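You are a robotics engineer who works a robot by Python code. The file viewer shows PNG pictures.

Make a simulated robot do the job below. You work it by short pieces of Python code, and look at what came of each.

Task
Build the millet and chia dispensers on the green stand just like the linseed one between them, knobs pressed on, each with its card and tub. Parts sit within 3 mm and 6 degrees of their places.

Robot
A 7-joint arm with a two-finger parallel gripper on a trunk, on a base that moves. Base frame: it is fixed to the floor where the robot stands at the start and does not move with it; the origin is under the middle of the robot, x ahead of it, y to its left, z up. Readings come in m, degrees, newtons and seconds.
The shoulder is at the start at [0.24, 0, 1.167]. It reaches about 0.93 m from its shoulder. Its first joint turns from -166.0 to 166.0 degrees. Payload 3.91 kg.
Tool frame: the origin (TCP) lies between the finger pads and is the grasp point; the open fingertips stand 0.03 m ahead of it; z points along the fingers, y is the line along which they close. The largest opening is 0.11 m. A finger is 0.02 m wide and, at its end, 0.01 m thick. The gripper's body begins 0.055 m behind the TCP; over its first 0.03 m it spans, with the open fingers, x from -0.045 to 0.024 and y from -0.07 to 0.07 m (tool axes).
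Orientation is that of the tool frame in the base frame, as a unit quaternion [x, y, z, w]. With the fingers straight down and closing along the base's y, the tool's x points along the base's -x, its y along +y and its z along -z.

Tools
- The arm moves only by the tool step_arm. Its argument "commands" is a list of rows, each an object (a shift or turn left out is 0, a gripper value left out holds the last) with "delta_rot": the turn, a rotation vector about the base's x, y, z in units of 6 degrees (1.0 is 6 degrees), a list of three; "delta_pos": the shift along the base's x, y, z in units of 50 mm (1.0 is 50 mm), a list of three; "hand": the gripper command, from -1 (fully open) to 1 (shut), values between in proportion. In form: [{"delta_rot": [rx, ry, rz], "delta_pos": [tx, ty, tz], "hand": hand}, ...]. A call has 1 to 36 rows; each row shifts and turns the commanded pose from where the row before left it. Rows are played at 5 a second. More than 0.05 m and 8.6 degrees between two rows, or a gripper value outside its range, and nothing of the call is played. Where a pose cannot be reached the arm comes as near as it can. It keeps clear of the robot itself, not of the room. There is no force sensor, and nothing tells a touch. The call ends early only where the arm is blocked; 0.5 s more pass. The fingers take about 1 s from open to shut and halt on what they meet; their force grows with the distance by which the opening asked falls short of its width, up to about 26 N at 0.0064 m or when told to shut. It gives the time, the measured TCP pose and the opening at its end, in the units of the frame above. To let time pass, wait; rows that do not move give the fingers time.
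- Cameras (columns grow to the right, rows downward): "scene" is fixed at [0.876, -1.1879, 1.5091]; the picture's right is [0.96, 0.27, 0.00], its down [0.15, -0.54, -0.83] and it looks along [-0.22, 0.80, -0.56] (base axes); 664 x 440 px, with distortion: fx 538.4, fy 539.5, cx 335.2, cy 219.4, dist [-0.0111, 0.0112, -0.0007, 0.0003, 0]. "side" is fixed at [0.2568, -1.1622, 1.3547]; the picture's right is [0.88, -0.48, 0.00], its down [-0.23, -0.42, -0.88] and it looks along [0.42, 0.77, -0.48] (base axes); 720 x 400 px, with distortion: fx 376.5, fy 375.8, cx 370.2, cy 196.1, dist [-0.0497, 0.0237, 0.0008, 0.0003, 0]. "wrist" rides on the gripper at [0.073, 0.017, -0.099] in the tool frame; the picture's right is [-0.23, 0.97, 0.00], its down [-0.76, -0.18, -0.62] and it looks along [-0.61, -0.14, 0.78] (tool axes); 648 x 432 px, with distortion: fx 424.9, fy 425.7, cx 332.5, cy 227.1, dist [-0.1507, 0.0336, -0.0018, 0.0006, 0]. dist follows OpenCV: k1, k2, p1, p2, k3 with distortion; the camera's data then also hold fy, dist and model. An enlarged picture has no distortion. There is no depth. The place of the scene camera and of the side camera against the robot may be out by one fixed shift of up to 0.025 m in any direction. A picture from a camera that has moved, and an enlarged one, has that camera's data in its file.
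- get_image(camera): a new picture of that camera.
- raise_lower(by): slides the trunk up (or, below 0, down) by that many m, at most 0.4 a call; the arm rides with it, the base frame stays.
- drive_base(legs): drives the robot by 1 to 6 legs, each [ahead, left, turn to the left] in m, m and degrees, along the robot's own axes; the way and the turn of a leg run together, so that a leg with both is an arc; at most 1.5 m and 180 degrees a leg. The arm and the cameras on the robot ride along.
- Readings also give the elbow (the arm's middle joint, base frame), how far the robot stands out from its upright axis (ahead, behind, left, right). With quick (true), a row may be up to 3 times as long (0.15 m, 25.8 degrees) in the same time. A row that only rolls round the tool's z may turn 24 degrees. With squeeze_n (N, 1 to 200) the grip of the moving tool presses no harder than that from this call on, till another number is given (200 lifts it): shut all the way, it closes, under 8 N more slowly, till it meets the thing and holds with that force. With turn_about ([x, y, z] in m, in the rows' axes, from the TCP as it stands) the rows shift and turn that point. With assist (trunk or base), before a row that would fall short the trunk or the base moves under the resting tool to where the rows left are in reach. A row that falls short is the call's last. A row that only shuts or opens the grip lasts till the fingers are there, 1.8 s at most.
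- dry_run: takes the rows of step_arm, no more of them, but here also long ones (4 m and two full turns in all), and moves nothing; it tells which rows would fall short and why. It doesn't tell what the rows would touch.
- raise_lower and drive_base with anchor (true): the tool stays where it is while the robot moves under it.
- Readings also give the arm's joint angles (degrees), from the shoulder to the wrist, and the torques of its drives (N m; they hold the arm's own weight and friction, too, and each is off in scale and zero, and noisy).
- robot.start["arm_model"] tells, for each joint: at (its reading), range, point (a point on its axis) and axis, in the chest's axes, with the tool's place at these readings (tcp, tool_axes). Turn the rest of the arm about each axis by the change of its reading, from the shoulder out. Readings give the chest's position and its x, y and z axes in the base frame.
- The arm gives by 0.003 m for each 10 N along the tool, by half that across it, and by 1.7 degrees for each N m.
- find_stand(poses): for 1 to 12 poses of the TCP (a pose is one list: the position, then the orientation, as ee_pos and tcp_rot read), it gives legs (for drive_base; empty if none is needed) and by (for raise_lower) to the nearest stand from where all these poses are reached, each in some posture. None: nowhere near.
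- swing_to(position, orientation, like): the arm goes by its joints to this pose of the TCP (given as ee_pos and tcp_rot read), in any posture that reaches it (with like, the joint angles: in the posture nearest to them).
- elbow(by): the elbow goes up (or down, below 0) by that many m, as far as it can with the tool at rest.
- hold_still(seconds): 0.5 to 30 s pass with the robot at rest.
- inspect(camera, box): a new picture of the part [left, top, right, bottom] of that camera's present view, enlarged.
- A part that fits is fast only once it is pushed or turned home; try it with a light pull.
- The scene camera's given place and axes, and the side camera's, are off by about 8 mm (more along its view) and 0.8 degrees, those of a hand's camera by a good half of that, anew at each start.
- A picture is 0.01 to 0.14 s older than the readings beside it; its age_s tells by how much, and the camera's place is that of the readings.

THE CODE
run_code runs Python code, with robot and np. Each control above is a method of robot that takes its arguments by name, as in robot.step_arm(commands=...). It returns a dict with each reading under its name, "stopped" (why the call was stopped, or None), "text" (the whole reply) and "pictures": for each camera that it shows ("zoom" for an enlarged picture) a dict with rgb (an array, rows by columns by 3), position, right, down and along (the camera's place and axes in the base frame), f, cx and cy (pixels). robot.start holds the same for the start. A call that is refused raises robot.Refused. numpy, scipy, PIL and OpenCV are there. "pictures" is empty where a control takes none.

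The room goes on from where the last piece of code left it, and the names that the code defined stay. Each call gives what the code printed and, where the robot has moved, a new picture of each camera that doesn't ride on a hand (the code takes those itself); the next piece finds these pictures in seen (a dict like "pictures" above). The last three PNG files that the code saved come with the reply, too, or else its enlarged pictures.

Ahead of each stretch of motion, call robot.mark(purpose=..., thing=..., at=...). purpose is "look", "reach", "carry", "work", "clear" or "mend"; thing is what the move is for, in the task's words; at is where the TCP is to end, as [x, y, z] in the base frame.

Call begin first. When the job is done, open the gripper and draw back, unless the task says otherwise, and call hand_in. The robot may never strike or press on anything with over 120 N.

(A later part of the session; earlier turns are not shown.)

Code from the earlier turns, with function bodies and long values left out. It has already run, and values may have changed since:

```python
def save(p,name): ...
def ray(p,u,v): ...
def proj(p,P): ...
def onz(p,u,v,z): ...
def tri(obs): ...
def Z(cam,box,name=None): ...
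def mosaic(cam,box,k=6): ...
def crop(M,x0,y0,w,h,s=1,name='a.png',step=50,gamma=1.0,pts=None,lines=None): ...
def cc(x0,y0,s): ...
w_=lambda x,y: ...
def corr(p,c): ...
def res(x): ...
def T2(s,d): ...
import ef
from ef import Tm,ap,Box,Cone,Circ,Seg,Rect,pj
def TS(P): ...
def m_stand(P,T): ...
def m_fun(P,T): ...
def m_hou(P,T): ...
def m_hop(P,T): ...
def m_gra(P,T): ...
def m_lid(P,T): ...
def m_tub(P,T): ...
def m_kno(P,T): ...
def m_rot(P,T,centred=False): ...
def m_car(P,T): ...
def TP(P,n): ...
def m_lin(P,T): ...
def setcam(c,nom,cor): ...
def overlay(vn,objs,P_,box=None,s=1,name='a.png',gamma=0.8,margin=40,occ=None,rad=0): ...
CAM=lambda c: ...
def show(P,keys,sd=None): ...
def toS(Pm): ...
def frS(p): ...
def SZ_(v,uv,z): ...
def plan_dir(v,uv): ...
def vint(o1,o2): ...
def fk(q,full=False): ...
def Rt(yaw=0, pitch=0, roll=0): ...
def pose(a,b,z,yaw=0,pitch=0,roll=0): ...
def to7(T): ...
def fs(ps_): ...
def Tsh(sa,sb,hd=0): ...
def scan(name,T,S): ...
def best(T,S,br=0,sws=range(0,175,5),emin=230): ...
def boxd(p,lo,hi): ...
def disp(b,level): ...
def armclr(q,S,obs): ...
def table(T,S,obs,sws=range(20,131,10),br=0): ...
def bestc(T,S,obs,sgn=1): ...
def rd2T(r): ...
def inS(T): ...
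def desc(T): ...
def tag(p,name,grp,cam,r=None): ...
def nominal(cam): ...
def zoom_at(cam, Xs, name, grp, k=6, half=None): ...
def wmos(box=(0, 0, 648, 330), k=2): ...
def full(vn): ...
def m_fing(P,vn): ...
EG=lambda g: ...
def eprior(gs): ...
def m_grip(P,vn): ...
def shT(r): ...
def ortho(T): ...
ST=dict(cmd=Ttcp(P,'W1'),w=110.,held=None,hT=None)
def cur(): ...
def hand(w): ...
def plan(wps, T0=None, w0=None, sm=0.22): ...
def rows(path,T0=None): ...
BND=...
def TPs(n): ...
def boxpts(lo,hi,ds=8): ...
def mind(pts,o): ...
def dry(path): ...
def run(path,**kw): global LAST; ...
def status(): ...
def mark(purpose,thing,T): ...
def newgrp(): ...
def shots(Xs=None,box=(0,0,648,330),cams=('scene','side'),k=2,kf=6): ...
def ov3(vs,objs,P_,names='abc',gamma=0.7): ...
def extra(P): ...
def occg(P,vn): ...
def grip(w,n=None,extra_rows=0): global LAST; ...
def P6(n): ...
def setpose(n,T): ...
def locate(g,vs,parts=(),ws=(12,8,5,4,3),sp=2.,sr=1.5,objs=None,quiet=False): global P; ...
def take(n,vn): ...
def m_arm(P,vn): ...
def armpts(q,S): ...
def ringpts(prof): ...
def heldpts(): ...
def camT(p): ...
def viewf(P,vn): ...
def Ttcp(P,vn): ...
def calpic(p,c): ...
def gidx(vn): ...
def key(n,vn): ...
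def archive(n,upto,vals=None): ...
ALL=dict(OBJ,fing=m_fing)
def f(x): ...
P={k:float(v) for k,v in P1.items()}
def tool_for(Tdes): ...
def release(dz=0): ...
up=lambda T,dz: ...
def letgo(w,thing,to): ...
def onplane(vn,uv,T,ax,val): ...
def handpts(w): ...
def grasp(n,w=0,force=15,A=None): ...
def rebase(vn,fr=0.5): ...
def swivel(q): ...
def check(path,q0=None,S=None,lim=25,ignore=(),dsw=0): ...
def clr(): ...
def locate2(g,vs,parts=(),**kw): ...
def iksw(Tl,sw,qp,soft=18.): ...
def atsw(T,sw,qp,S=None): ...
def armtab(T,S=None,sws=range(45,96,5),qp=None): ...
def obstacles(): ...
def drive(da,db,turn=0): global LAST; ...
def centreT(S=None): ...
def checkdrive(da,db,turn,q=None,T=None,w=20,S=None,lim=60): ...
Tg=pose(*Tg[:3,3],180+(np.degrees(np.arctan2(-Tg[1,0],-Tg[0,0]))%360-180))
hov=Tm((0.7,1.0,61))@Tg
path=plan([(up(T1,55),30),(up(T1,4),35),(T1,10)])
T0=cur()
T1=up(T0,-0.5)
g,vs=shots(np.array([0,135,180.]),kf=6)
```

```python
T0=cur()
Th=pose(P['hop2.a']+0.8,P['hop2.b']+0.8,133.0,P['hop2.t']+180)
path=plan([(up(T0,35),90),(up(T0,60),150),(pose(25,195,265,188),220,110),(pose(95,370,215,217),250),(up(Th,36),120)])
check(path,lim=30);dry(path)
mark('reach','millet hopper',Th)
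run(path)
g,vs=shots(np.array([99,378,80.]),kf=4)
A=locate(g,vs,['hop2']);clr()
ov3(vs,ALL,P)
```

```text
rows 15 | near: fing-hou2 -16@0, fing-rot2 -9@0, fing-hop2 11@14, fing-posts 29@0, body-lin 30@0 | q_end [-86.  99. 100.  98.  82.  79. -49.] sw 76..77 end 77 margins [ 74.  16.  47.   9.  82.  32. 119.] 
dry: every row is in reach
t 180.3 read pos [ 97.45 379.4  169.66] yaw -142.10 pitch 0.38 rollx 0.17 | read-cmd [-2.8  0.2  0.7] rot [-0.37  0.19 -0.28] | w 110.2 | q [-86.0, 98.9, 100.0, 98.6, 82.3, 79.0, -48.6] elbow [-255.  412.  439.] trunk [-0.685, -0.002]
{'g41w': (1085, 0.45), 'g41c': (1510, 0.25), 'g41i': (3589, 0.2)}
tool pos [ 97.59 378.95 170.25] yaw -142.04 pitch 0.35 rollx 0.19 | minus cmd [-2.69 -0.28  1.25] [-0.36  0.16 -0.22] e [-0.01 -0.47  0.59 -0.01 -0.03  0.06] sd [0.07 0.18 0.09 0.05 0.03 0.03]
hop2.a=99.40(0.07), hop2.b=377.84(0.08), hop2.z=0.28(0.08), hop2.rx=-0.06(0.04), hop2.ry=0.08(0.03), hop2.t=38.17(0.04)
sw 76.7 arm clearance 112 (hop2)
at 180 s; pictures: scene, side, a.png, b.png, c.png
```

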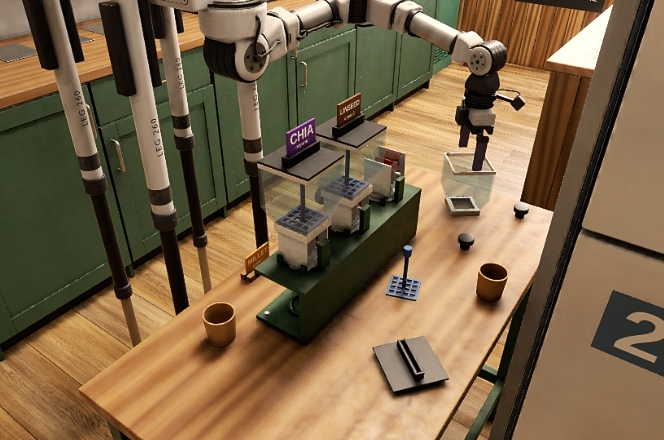

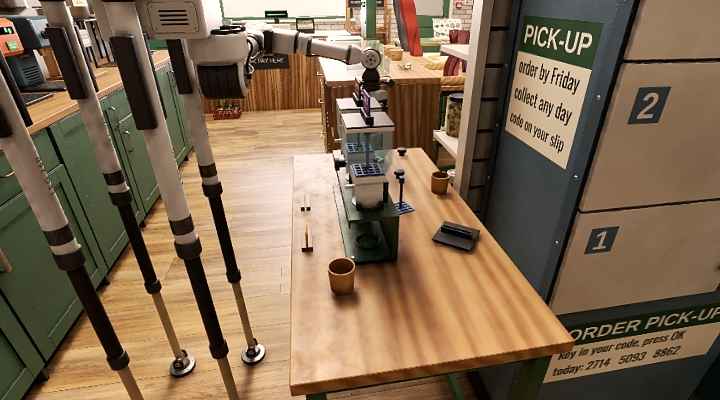

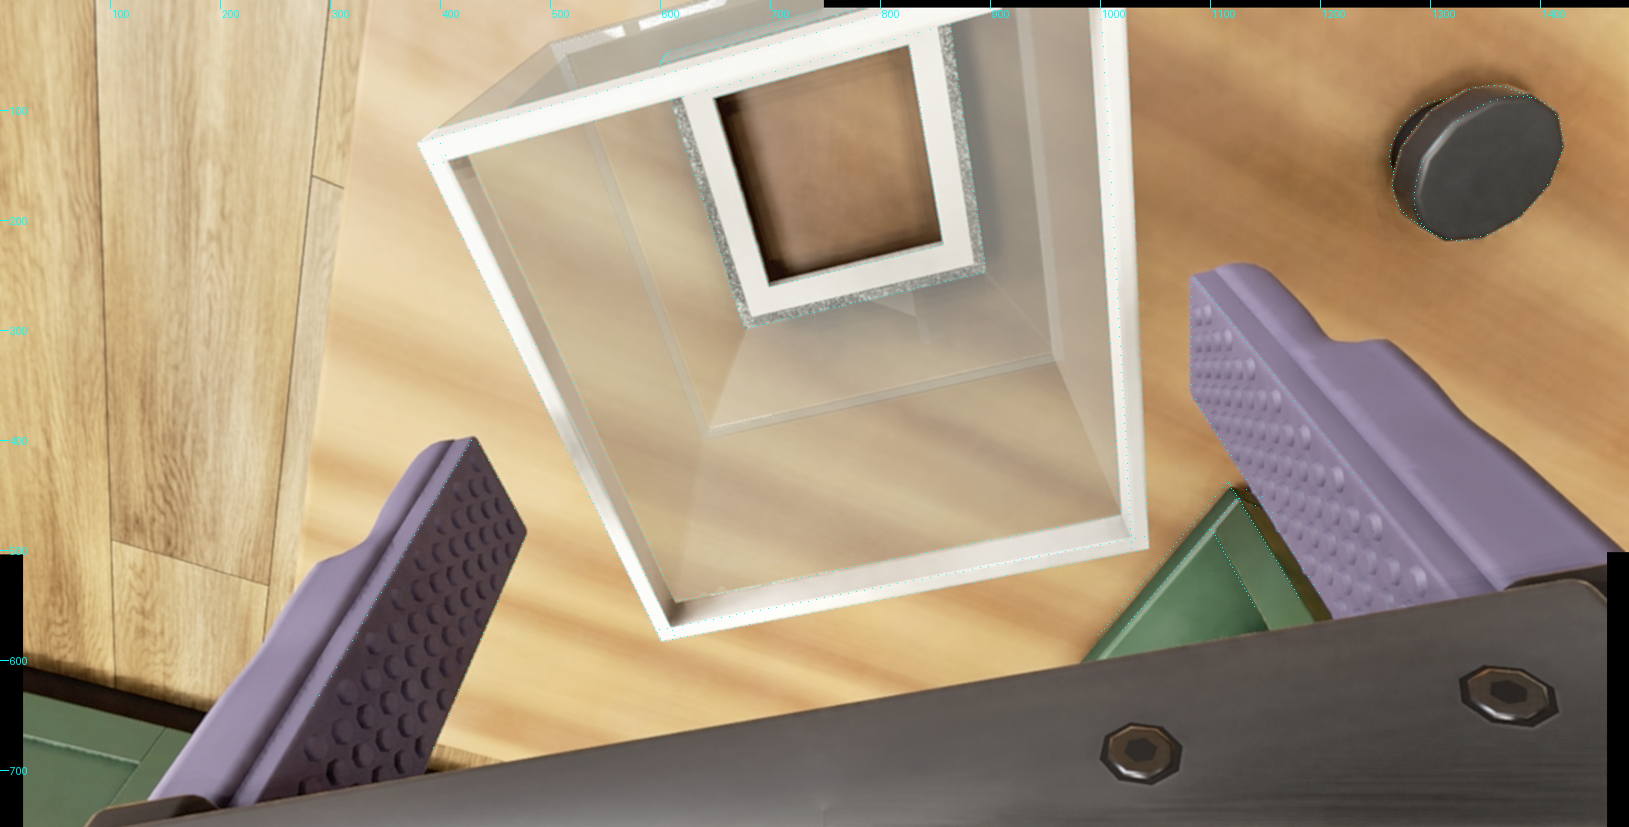

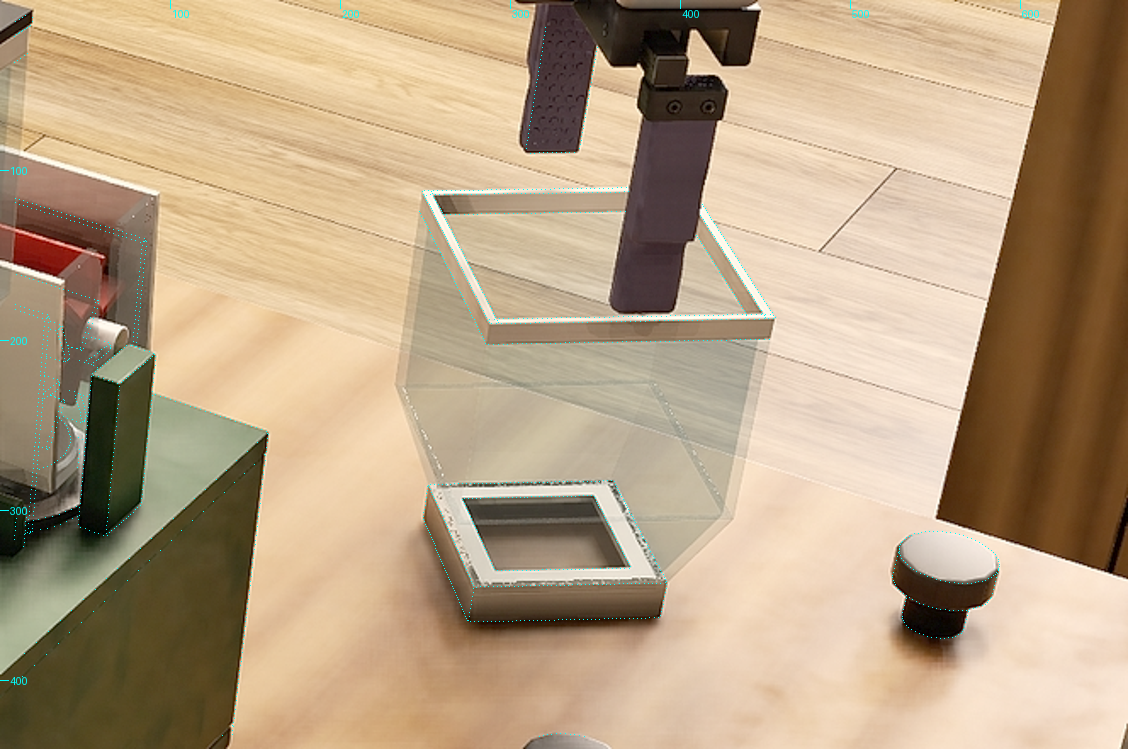

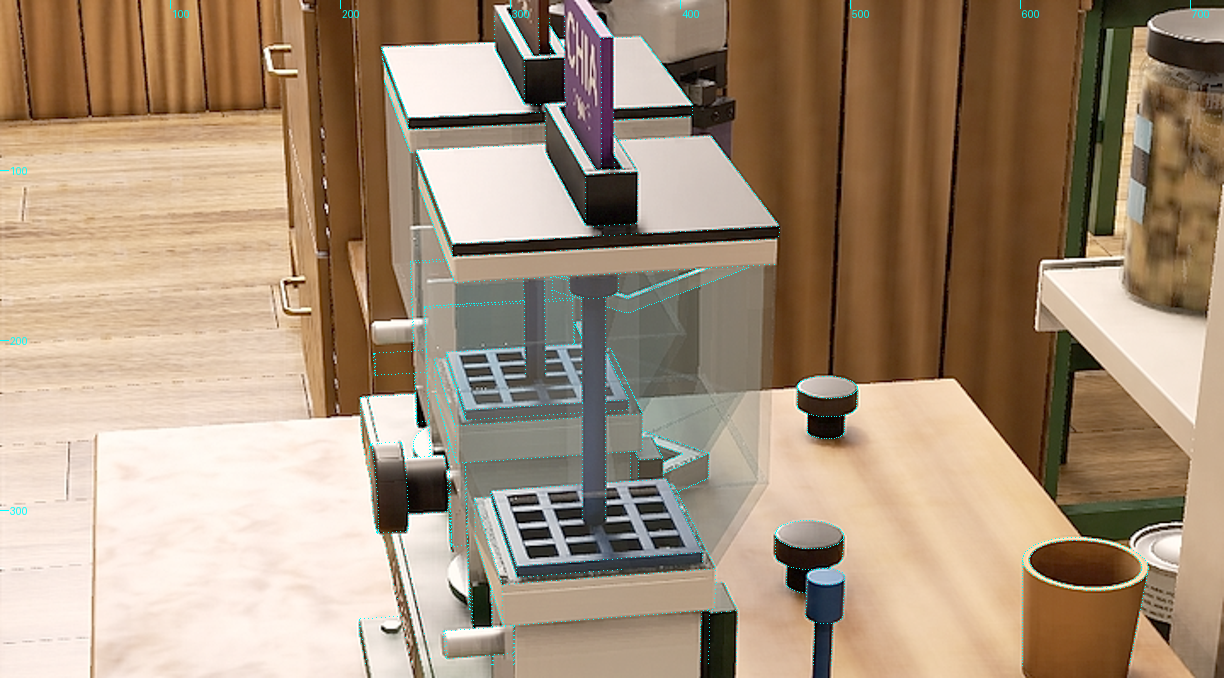

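```python
archive('hou2',ST['n']-1);archive('rot2',ST['n']-1)
g2=newgrp()
zoom_at('scene',np.array([0,135,165.]),g2+'c',g2,6);zoom_at('side',np.array([-20,135,165.]),g2+'i',g2,6)
v2=[g2+'c',g2+'i']
from PIL import Image
for v,n in zip(v2,'ab'):
    overlay(v,{'stand':ALL['stand']},P,full(v),2.0,n+'.png',0.7,occ=occg)
print([(round(T[2,3],1),round(w,1)) for T,w in path])
```

```text
[(np.float64(209.5), np.float64(30.5)), (np.float64(214.0), np.float64(30.5)), (np.float64(224.9), np.float64(30.5)), (np.float64(241.2), np.float64(33.6)), (np.float64(256.1), np.float64(47.8)), (np.float64(262.1), np.float64(73.6)), (np.float64(258.2), np.float64(97.4)), (np.float64(248.2), np.float64(108.3)), (np.float64(236.2), np.float64(110.0)), (np.float64(222.7), np.float64(110.0)), (np.float64(206.4), np.float64(110.0)), (np.float64(189.0), np.float64(110.0)), (np.float64(175.8), np.float64(110.0)), (np.float64(170.1), np.float64(110.0)), (np.float64(169.0), 110)]
at 180 s; pictures: a.png, b.png
```

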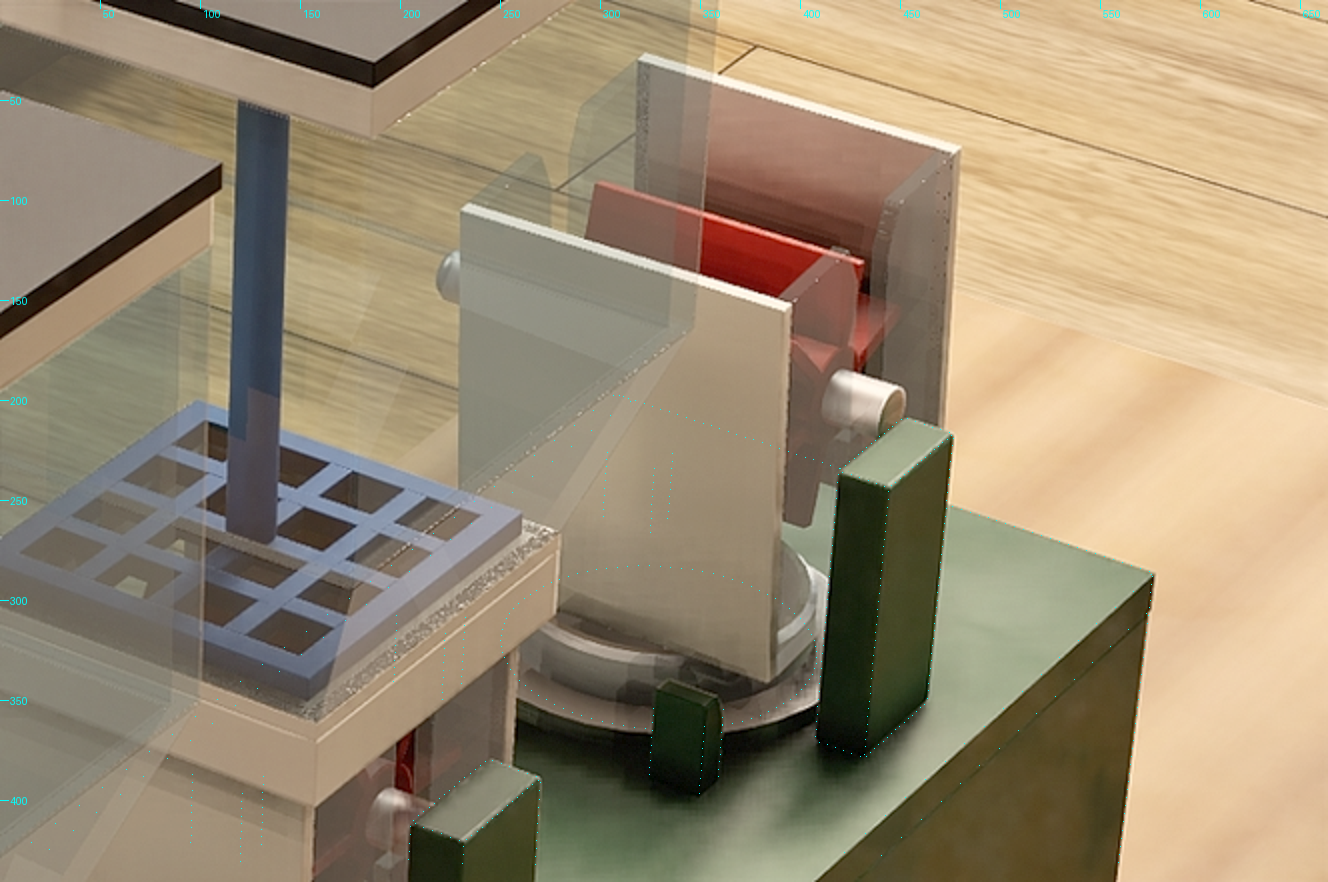

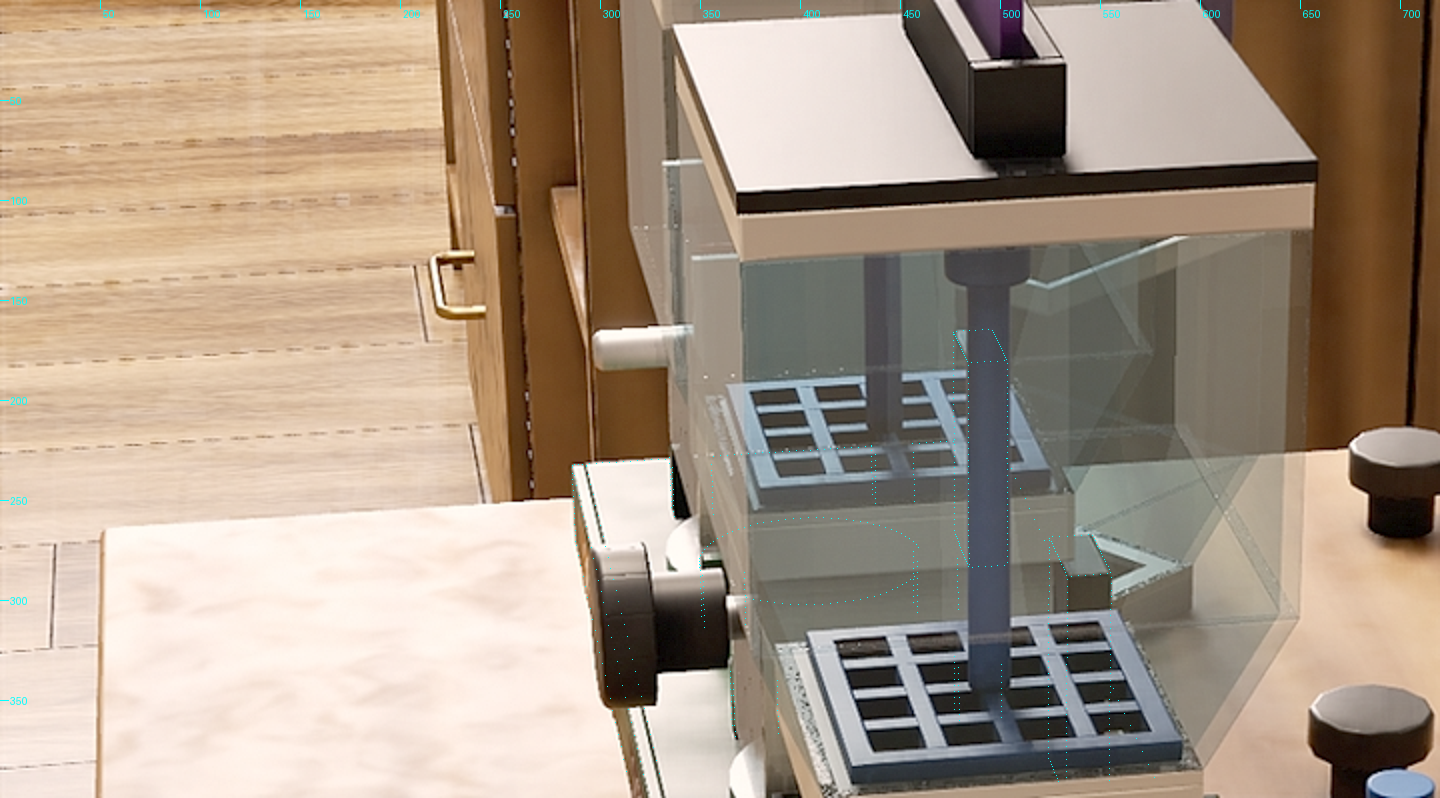

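```python
P0=dict(P)
res=[]
for z0 in(139,141,143,145):
    Q=dict(P0);Q['hou2.z']=z0;Q['rot2.z']=z0+18.3;Q['rot2.rx']=0;Q['rot2.b']=135.5
    fr=P6('hou2')+P6('rot2')+P6('fun2')[:5]
    pr_={k:(Q[k],3. if k[-2:] in('.a','.b','.z') else 3.) for k in fr}
    Q,sd=ef.fit(Q,fr,ALL,viewf,v2,ws=(12,8,5,4,3),occ=occg,prior=pr_)
    for n in('hou2','rot2','fun2'): print(z0,n,np.round([Q[k] for k in P6(n)],2))
    res.append(Q)
for v,n in zip(v2,'ab'):
    overlay(v,ALL,res[2],full(v),2.0,n+'.png',0.7,occ=occg)
```

```text
{'g42c': (1341, 0.37), 'g42i': (2247, 0.29)}
139 hou2 [  0.14 140.5  137.    -1.51   0.81  -1.84]
139 rot2 [ -0.44 137.01 160.42  -3.03  -0.65  -1.82]
139 fun2 [  0.11 138.25  88.69   0.53   0.39 -15.36]
{'g42c': (1445, 0.26), 'g42i': (2270, 0.27)}
141 hou2 [  1.09 145.41 141.17   4.1    0.01   0.85]
141 rot2 [ -0.53 137.49 160.14  -1.07  -0.3   -2.18]
141 fun2 [  0.08 138.37  88.64   0.76   0.53 -15.36]
{'g42c': (1478, 0.24), 'g42i': (2271, 0.27)}
143 hou2 [  1.08 145.41 141.17   4.1    0.01   0.85]
143 rot2 [ -0.21 137.62 161.02  -1.41  -1.33  -1.32]
143 fun2 [  0.09 138.37  88.63   0.76   0.52 -15.36]
{'g42c': (1477, 0.24), 'g42i': (2272, 0.27)}
145 hou2 [  1.08 145.41 141.17   4.1    0.01   0.85]
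145 rot2 [ -0.2  137.62 161.04  -1.38  -1.32  -1.25]
145 fun2 [  0.09 138.37  88.64   0.76   0.53 -15.36]
at 180 s; pictures: a.png, b.png
```

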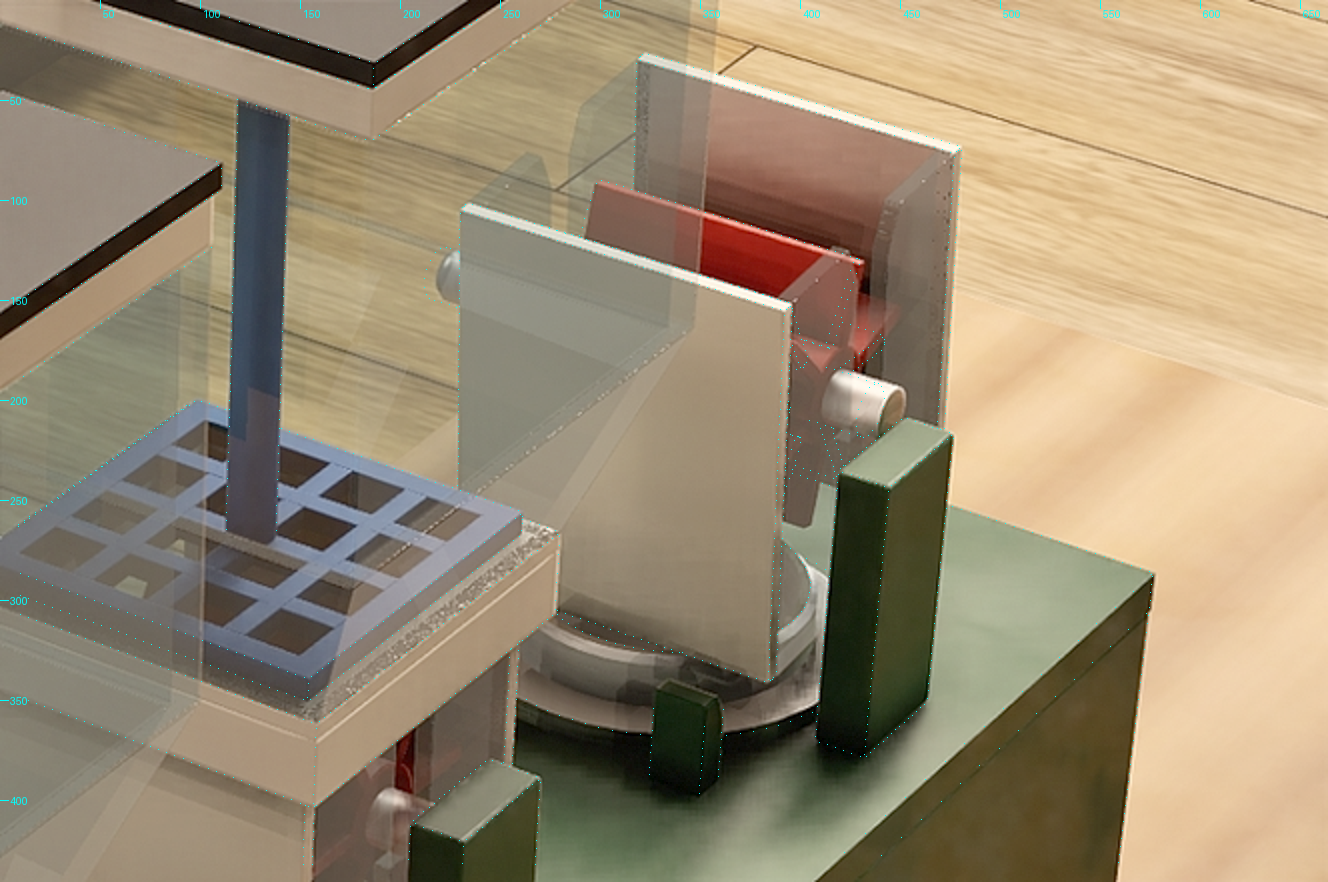

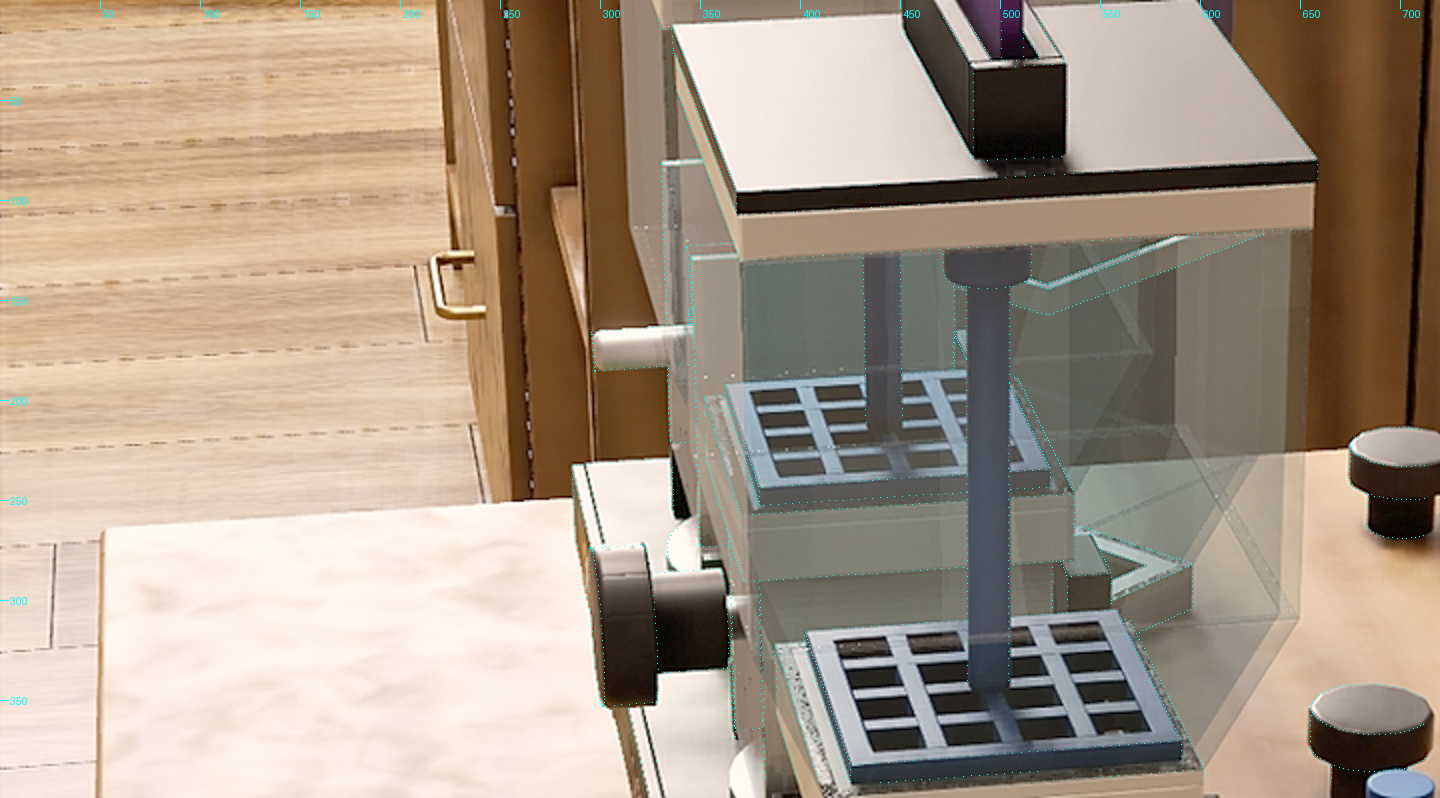

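```python
P.update({k:res[2][k] for k in P6('hou2')})
Trel=np.linalg.inv(Tm((-0.26,135.7,128.88)))@Tm((-0.39,135.7,147.1))
setpose('rot2',TPs('hou2')@Trel)
T0=cur()
Tgm=TPs('hou2')@pose(0,0,80,180);print(desc(Tgm))
hov=TPs('hou2')@pose(0,0,122,180)
path=plan([(pose(85,350,235,213),200),(pose(15,170,275,183),250,84),(hov,120)])
check(path,lim=30);dry(path)
mark('mend','millet housing',Tgm)
run(path)
g,vs=shots(np.array([0,135,180.]),kf=6)
A=locate(g,vs,['hou2','rot2','fun2']);clr()
ov3(vs,ALL,P)
```

```text
pos [  1.19 139.7  220.97] yaw -179.15 pitch 0.01 rollx -4.10
rows 12 | near: fing-hop2 12@0, fing-hou2 15@6, body-lin 25@11, fing-lin 25@11 | q_end [-82. 107.  82. 137.  75.  86. -55.] sw 77..77 end 77 margins [ 74.  17.  47.  10.  82.  29. 117.] 
dry: every row is in reach
t 183.4 read pos [ -0.64 137.34 263.56] yaw -179.29 pitch 0.07 rollx -4.05 | read-cmd [-1.9  0.6  0.7] rot [-0.05  0.06 -0.13] | w 88.9 | q [-82.4, 106.5, 81.4, 136.8, 74.6, 87.2, -55.1] elbow [-234.  393.  494.] trunk [-0.685, -0.002]
{'g43w': (1393, 0.53), 'g43c': (1542, 0.29), 'g43i': (2326, 0.27)}
tool pos [  0.12 136.8  264.21] yaw -179.38 pitch 0.20 rollx -3.94 | minus cmd [-1.13  0.1   1.35] [-0.17  0.18 -0.23] e [ 0.54 -0.76  0.65 -0.07  0.16 -0.09] sd [0.06 0.06 0.05 0.03 0.03 0.02]
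hou2.a=1.08(0.06), hou2.b=145.37(0.05), hou2.z=141.19(0.05), hou2.rx=4.13(0.04), hou2.ry=0.02(0.06), hou2.t=0.76(0.04)
rot2.a=0.74(0.09), rot2.b=145.62(0.10), rot2.z=159.40(0.08), rot2.rx=9.15(0.16), rot2.ry=-0.14(0.13), rot2.t=0.84(0.08)
fun2.a=-0.40(0.23), fun2.b=135.03(0.18), fun2.z=90.14(0.13), fun2.rx=0.24(0.25), fun2.ry=0.37(0.28), fun2.t=-15.36
sw 77.4 arm clearance 55 (lin)
at 183 s; pictures: scene, side, a.png, b.png, c.png
```

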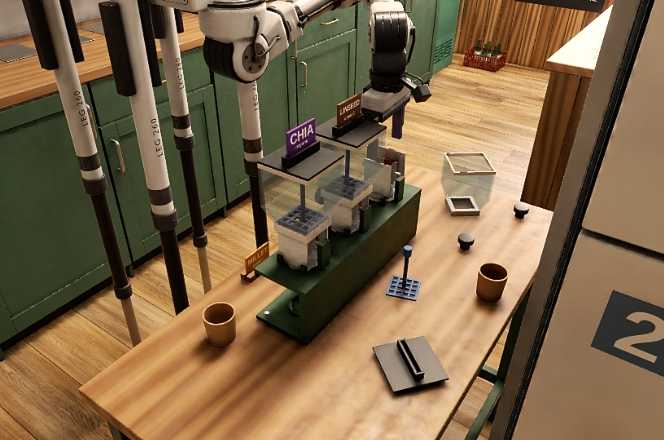

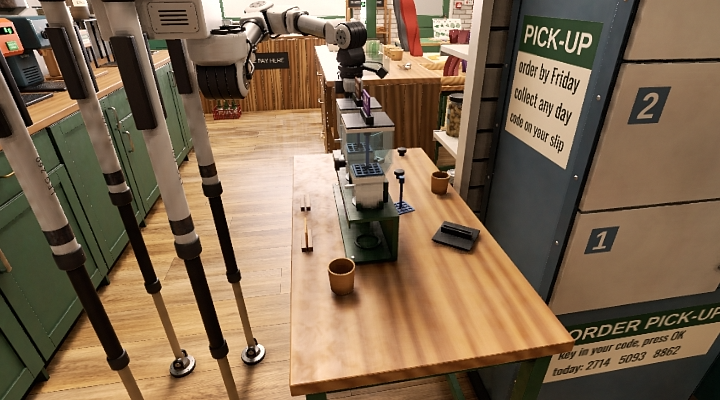

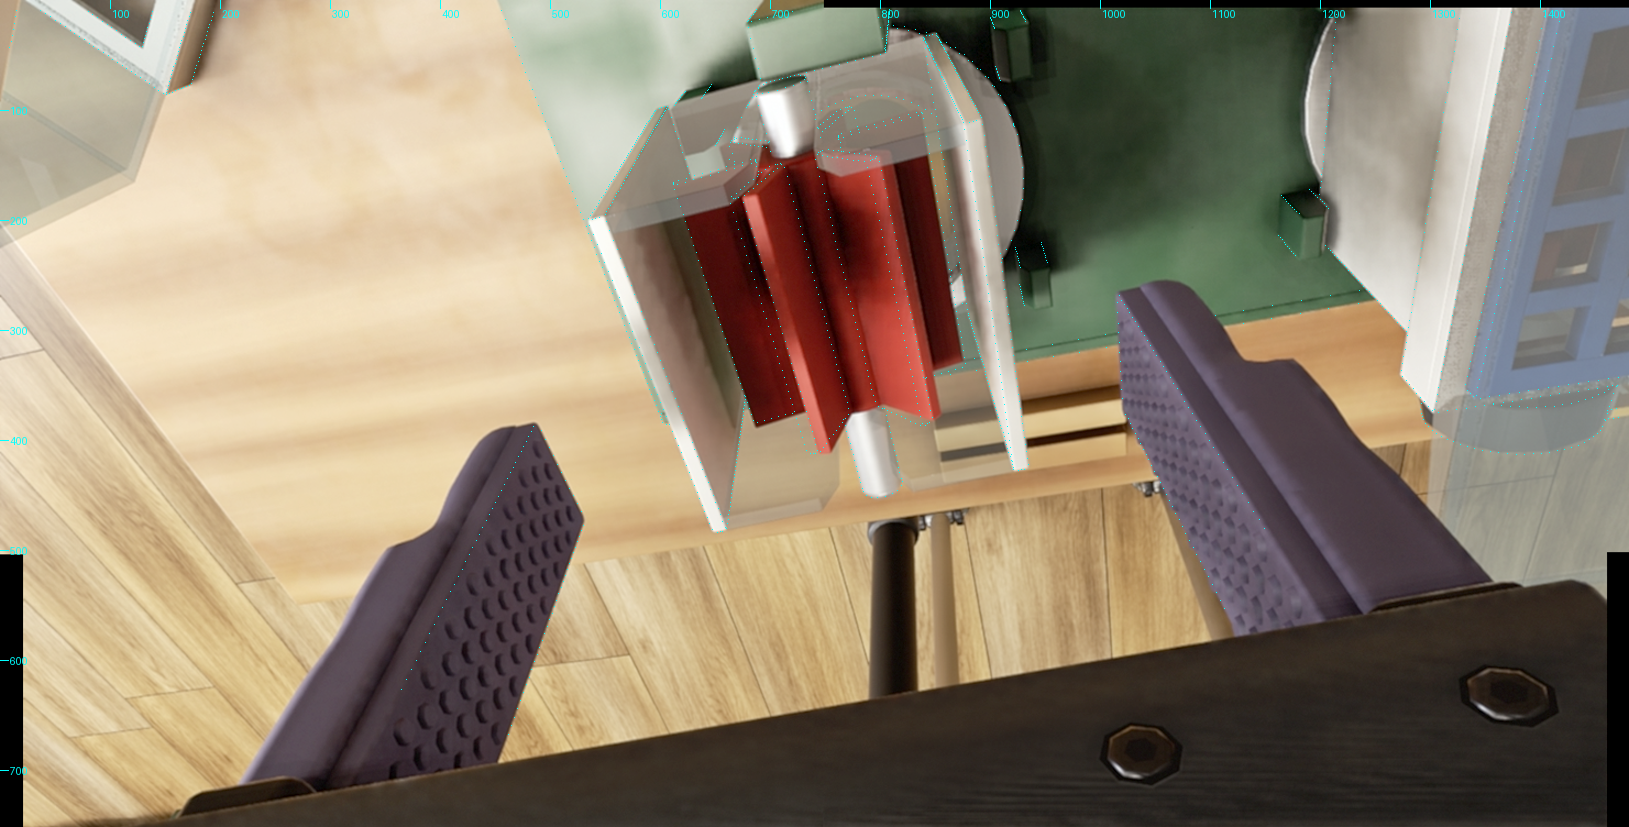

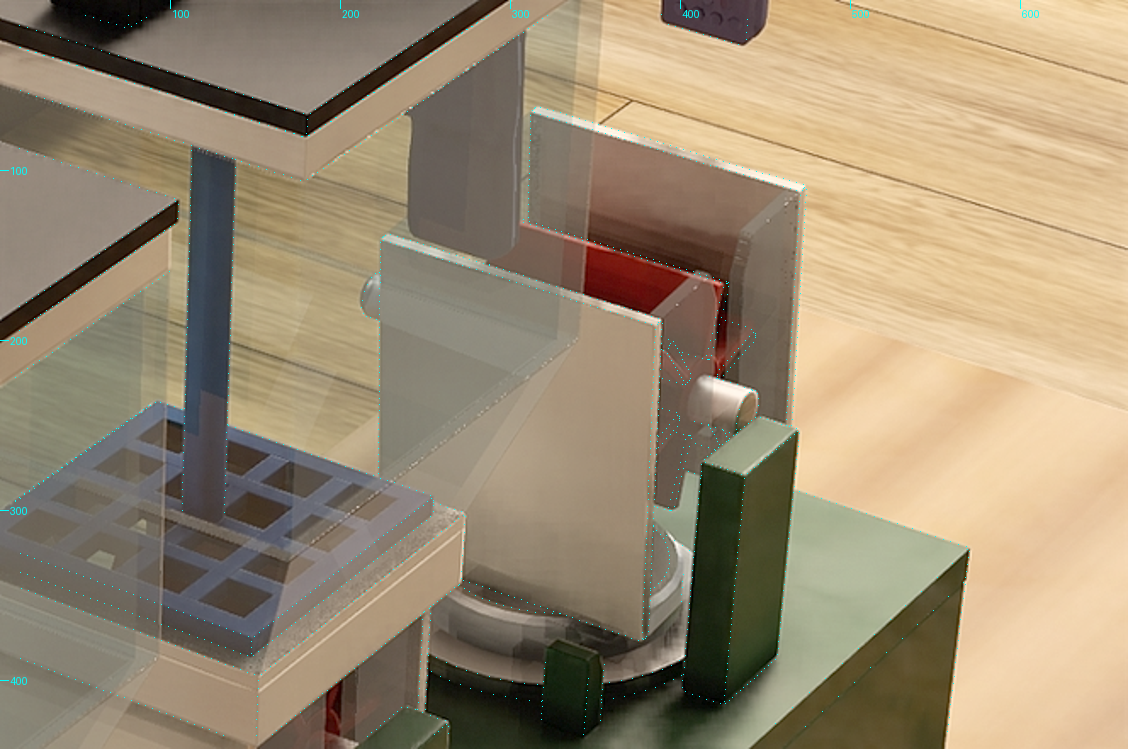

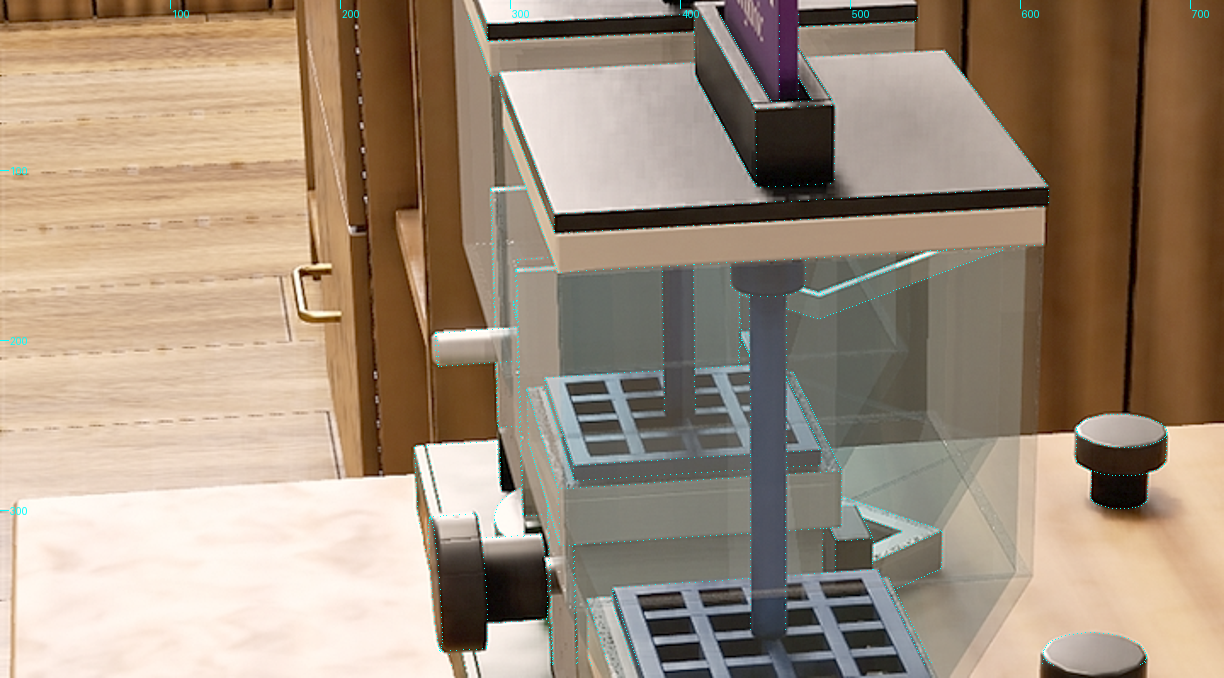

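```python
Tgm=TPs('hou2')@pose(0,0,80,180)
Tc=Tm((1.0,0,-1.2))@Tgm
run(plan([(Tc@Tm((0,0,-6)),70,74),(Tc,25)]))
g,vs=shots(np.array([0,135,180.]),kf=6)
A=locate(g,vs,['hou2','rot2'])
print(desc(TPs('hou2')@pose(0,0,80,180)))
```

```text
t 185.7 read pos [  2.72 139.55 222.26] yaw -179.29 pitch 0.07 rollx -4.05 | read-cmd [ 0.5 -0.1  2.5] rot [-0.08  0.05 -0.04] | w 74.8 | q [-81.4, 104.2, 88.6, 137.9, 81.5, 84.0, -56.4] elbow [-230.  400.  478.] trunk [-0.685, -0.002]
{'g44w': (1220, 0.55), 'g44c': (1510, 0.29), 'g44i': (2341, 0.27)}
tool pos [  1.08 139.14 221.34] yaw -179.32 pitch 0.11 rollx -4.03 | minus cmd [-1.1  -0.48  1.56] [-0.1   0.09 -0.07] e [-1.68  0.14 -0.92 -0.01  0.04 -0.03] sd [0.04 0.04 0.04 0.02 0.02 0.01]
hou2.a=1.09(0.05), hou2.b=145.35(0.05), hou2.z=141.14(0.05), hou2.rx=4.08(0.04), hou2.ry=-0.01(0.06), hou2.t=0.79(0.04)
rot2.a=-0.19(0.09), rot2.b=146.09(0.08), rot2.z=159.36(0.08), rot2.rx=9.93(0.13), rot2.ry=0.03(0.13), rot2.t=0.99(0.08)
pos [  1.15 139.67 220.93] yaw -179.21 pitch -0.01 rollx -4.08
at 186 s; pictures: scene, side, 637_zoom.png, 638_zoom.png, 639_zoom.png
```

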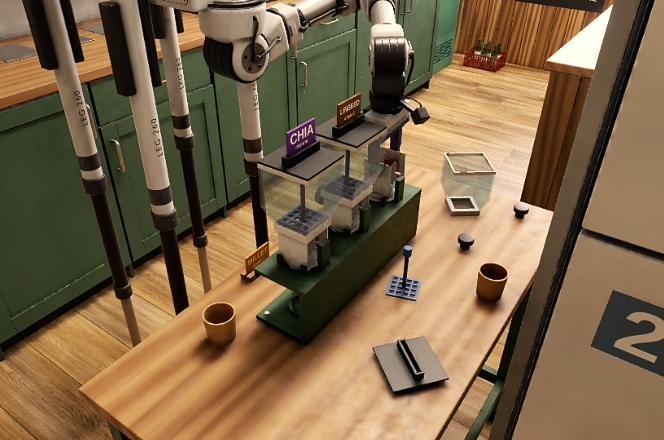

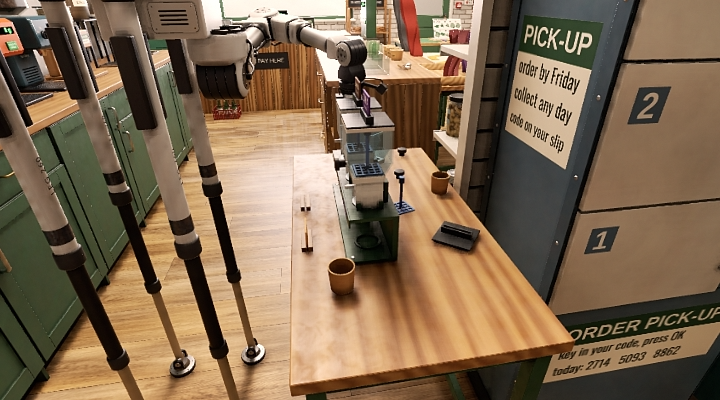

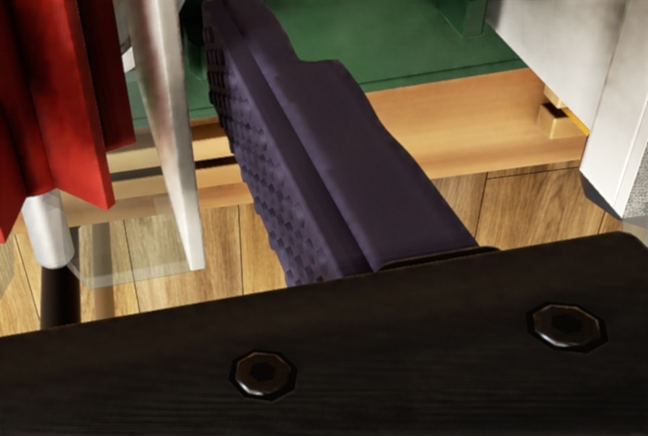

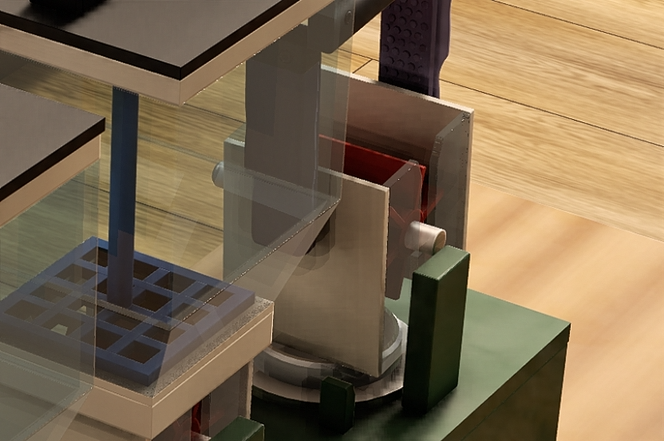

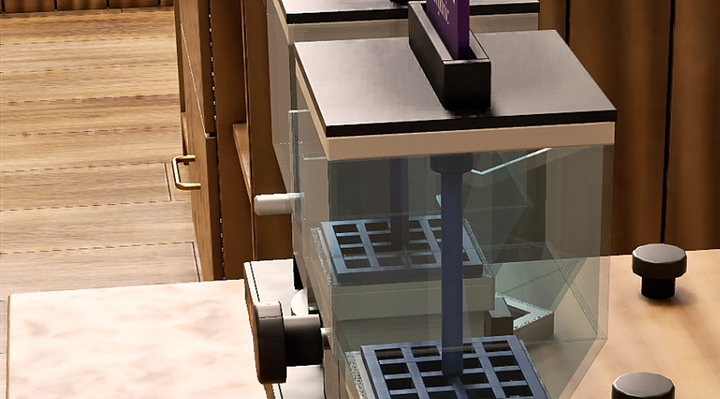

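```python
Tr=np.linalg.inv(TPs('hou2'))@Tm((0.6,145.6,159.36),rx=12,rz=0.8)
archive('rot2',ST['n'])
grasp('hou2',0,15,A=A);ST['rider']=('rot2',Tr)
T0=cur()
Tg=tool_for(Tm((-0.2,135,128.8)));print(desc(Tg))
hov=Tm((1.0,0.4,16.8))@Tg
path=plan([(up(T0,6.5),20),(hov,15)])
check(path,lim=10);run(path)
g,vs=shots(np.array([0,135,180.]),kf=6)
A=locate2(g,vs,['fun2'])
ov3(vs[:2],ALL,P)
```

```text
t 186.9 read pos [  2.72 139.55 222.36] yaw -179.17 pitch 0.07 rollx -4.05 | read-cmd [ 0.5 -0.1  2.6] rot [-0.08  0.05  0.07] | w 61.7 | q [-81.4, 104.2, 88.6, 137.9, 81.5, 83.9, -56.3] elbow [-229.  398.  478.] trunk [-0.685, -0.002]
pos [ -0.28 134.5  209.24] yaw 179.89 pitch 0.10 rollx 0.05
rows 11 | near: held-pegs -2@0, held-fun2 -2@0, held-posts 4@0 | q_end [-83. 105.  88. 137.  78.  81. -53.] sw 77..77 end 77 margins [ 81.  19.  58.   9.  82.  31. 116.] 
t 189.5 read pos [ -0.77 134.33 226.26] yaw 179.79 pitch 0.11 rollx 0.02 | read-cmd [-1.5 -0.6  0.2] rot [ 0.03  0.01 -0.1 ] | w 61.7 | q [-83.2, 102.5, 86.8, 137.8, 79.1, 83.0, -53.7] elbow [-236.  402.  469.] trunk [-0.685, -0.002]
{'g45w': (1346, 0.5), 'g45c': (1514, 0.28), 'g45i': (2326, 0.27)}
tool pos [ -1.   134.31 226.74] yaw 179.87 pitch 0.12 rollx 0.02 | minus cmd [-1.72 -0.59  0.69] [ 0.04  0.01 -0.02] e [-0.22  0.06  0.47  0.    0.    0.08] sd [0.04 0.04 0.04 0.02 0.02 0.01]
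fun2.a=-0.39(0.23), fun2.b=135.11(0.18), fun2.z=90.00(0.12), fun2.rx=0.16(0.22), fun2.ry=0.29(0.27), fun2.t=-15.36
rot2.a=-1.30(0.06), rot2.b=138.56(0.06), rot2.z=164.85(0.06), rot2.rx=11.44(0.10), rot2.ry=-0.13(0.09), rot2.t=0.00(0.06)
hou2.a=-0.77(0.05), hou2.b=134.48(0.04), hou2.z=146.36(0.05), hou2.rx=0.16(0.04), hou2.ry=-0.09(0.06), hou2.t=-0.14(0.04)
in hand [ 0.4  -0.19 80.38] z axis [-0.004  0.003 -1.   ] x axis [ 1.     0.    -0.004]
rider [-0.51  4.13 18.48] [11.28 -0.04  0.14]
at 190 s; pictures: scene, side, a.png, b.png
```

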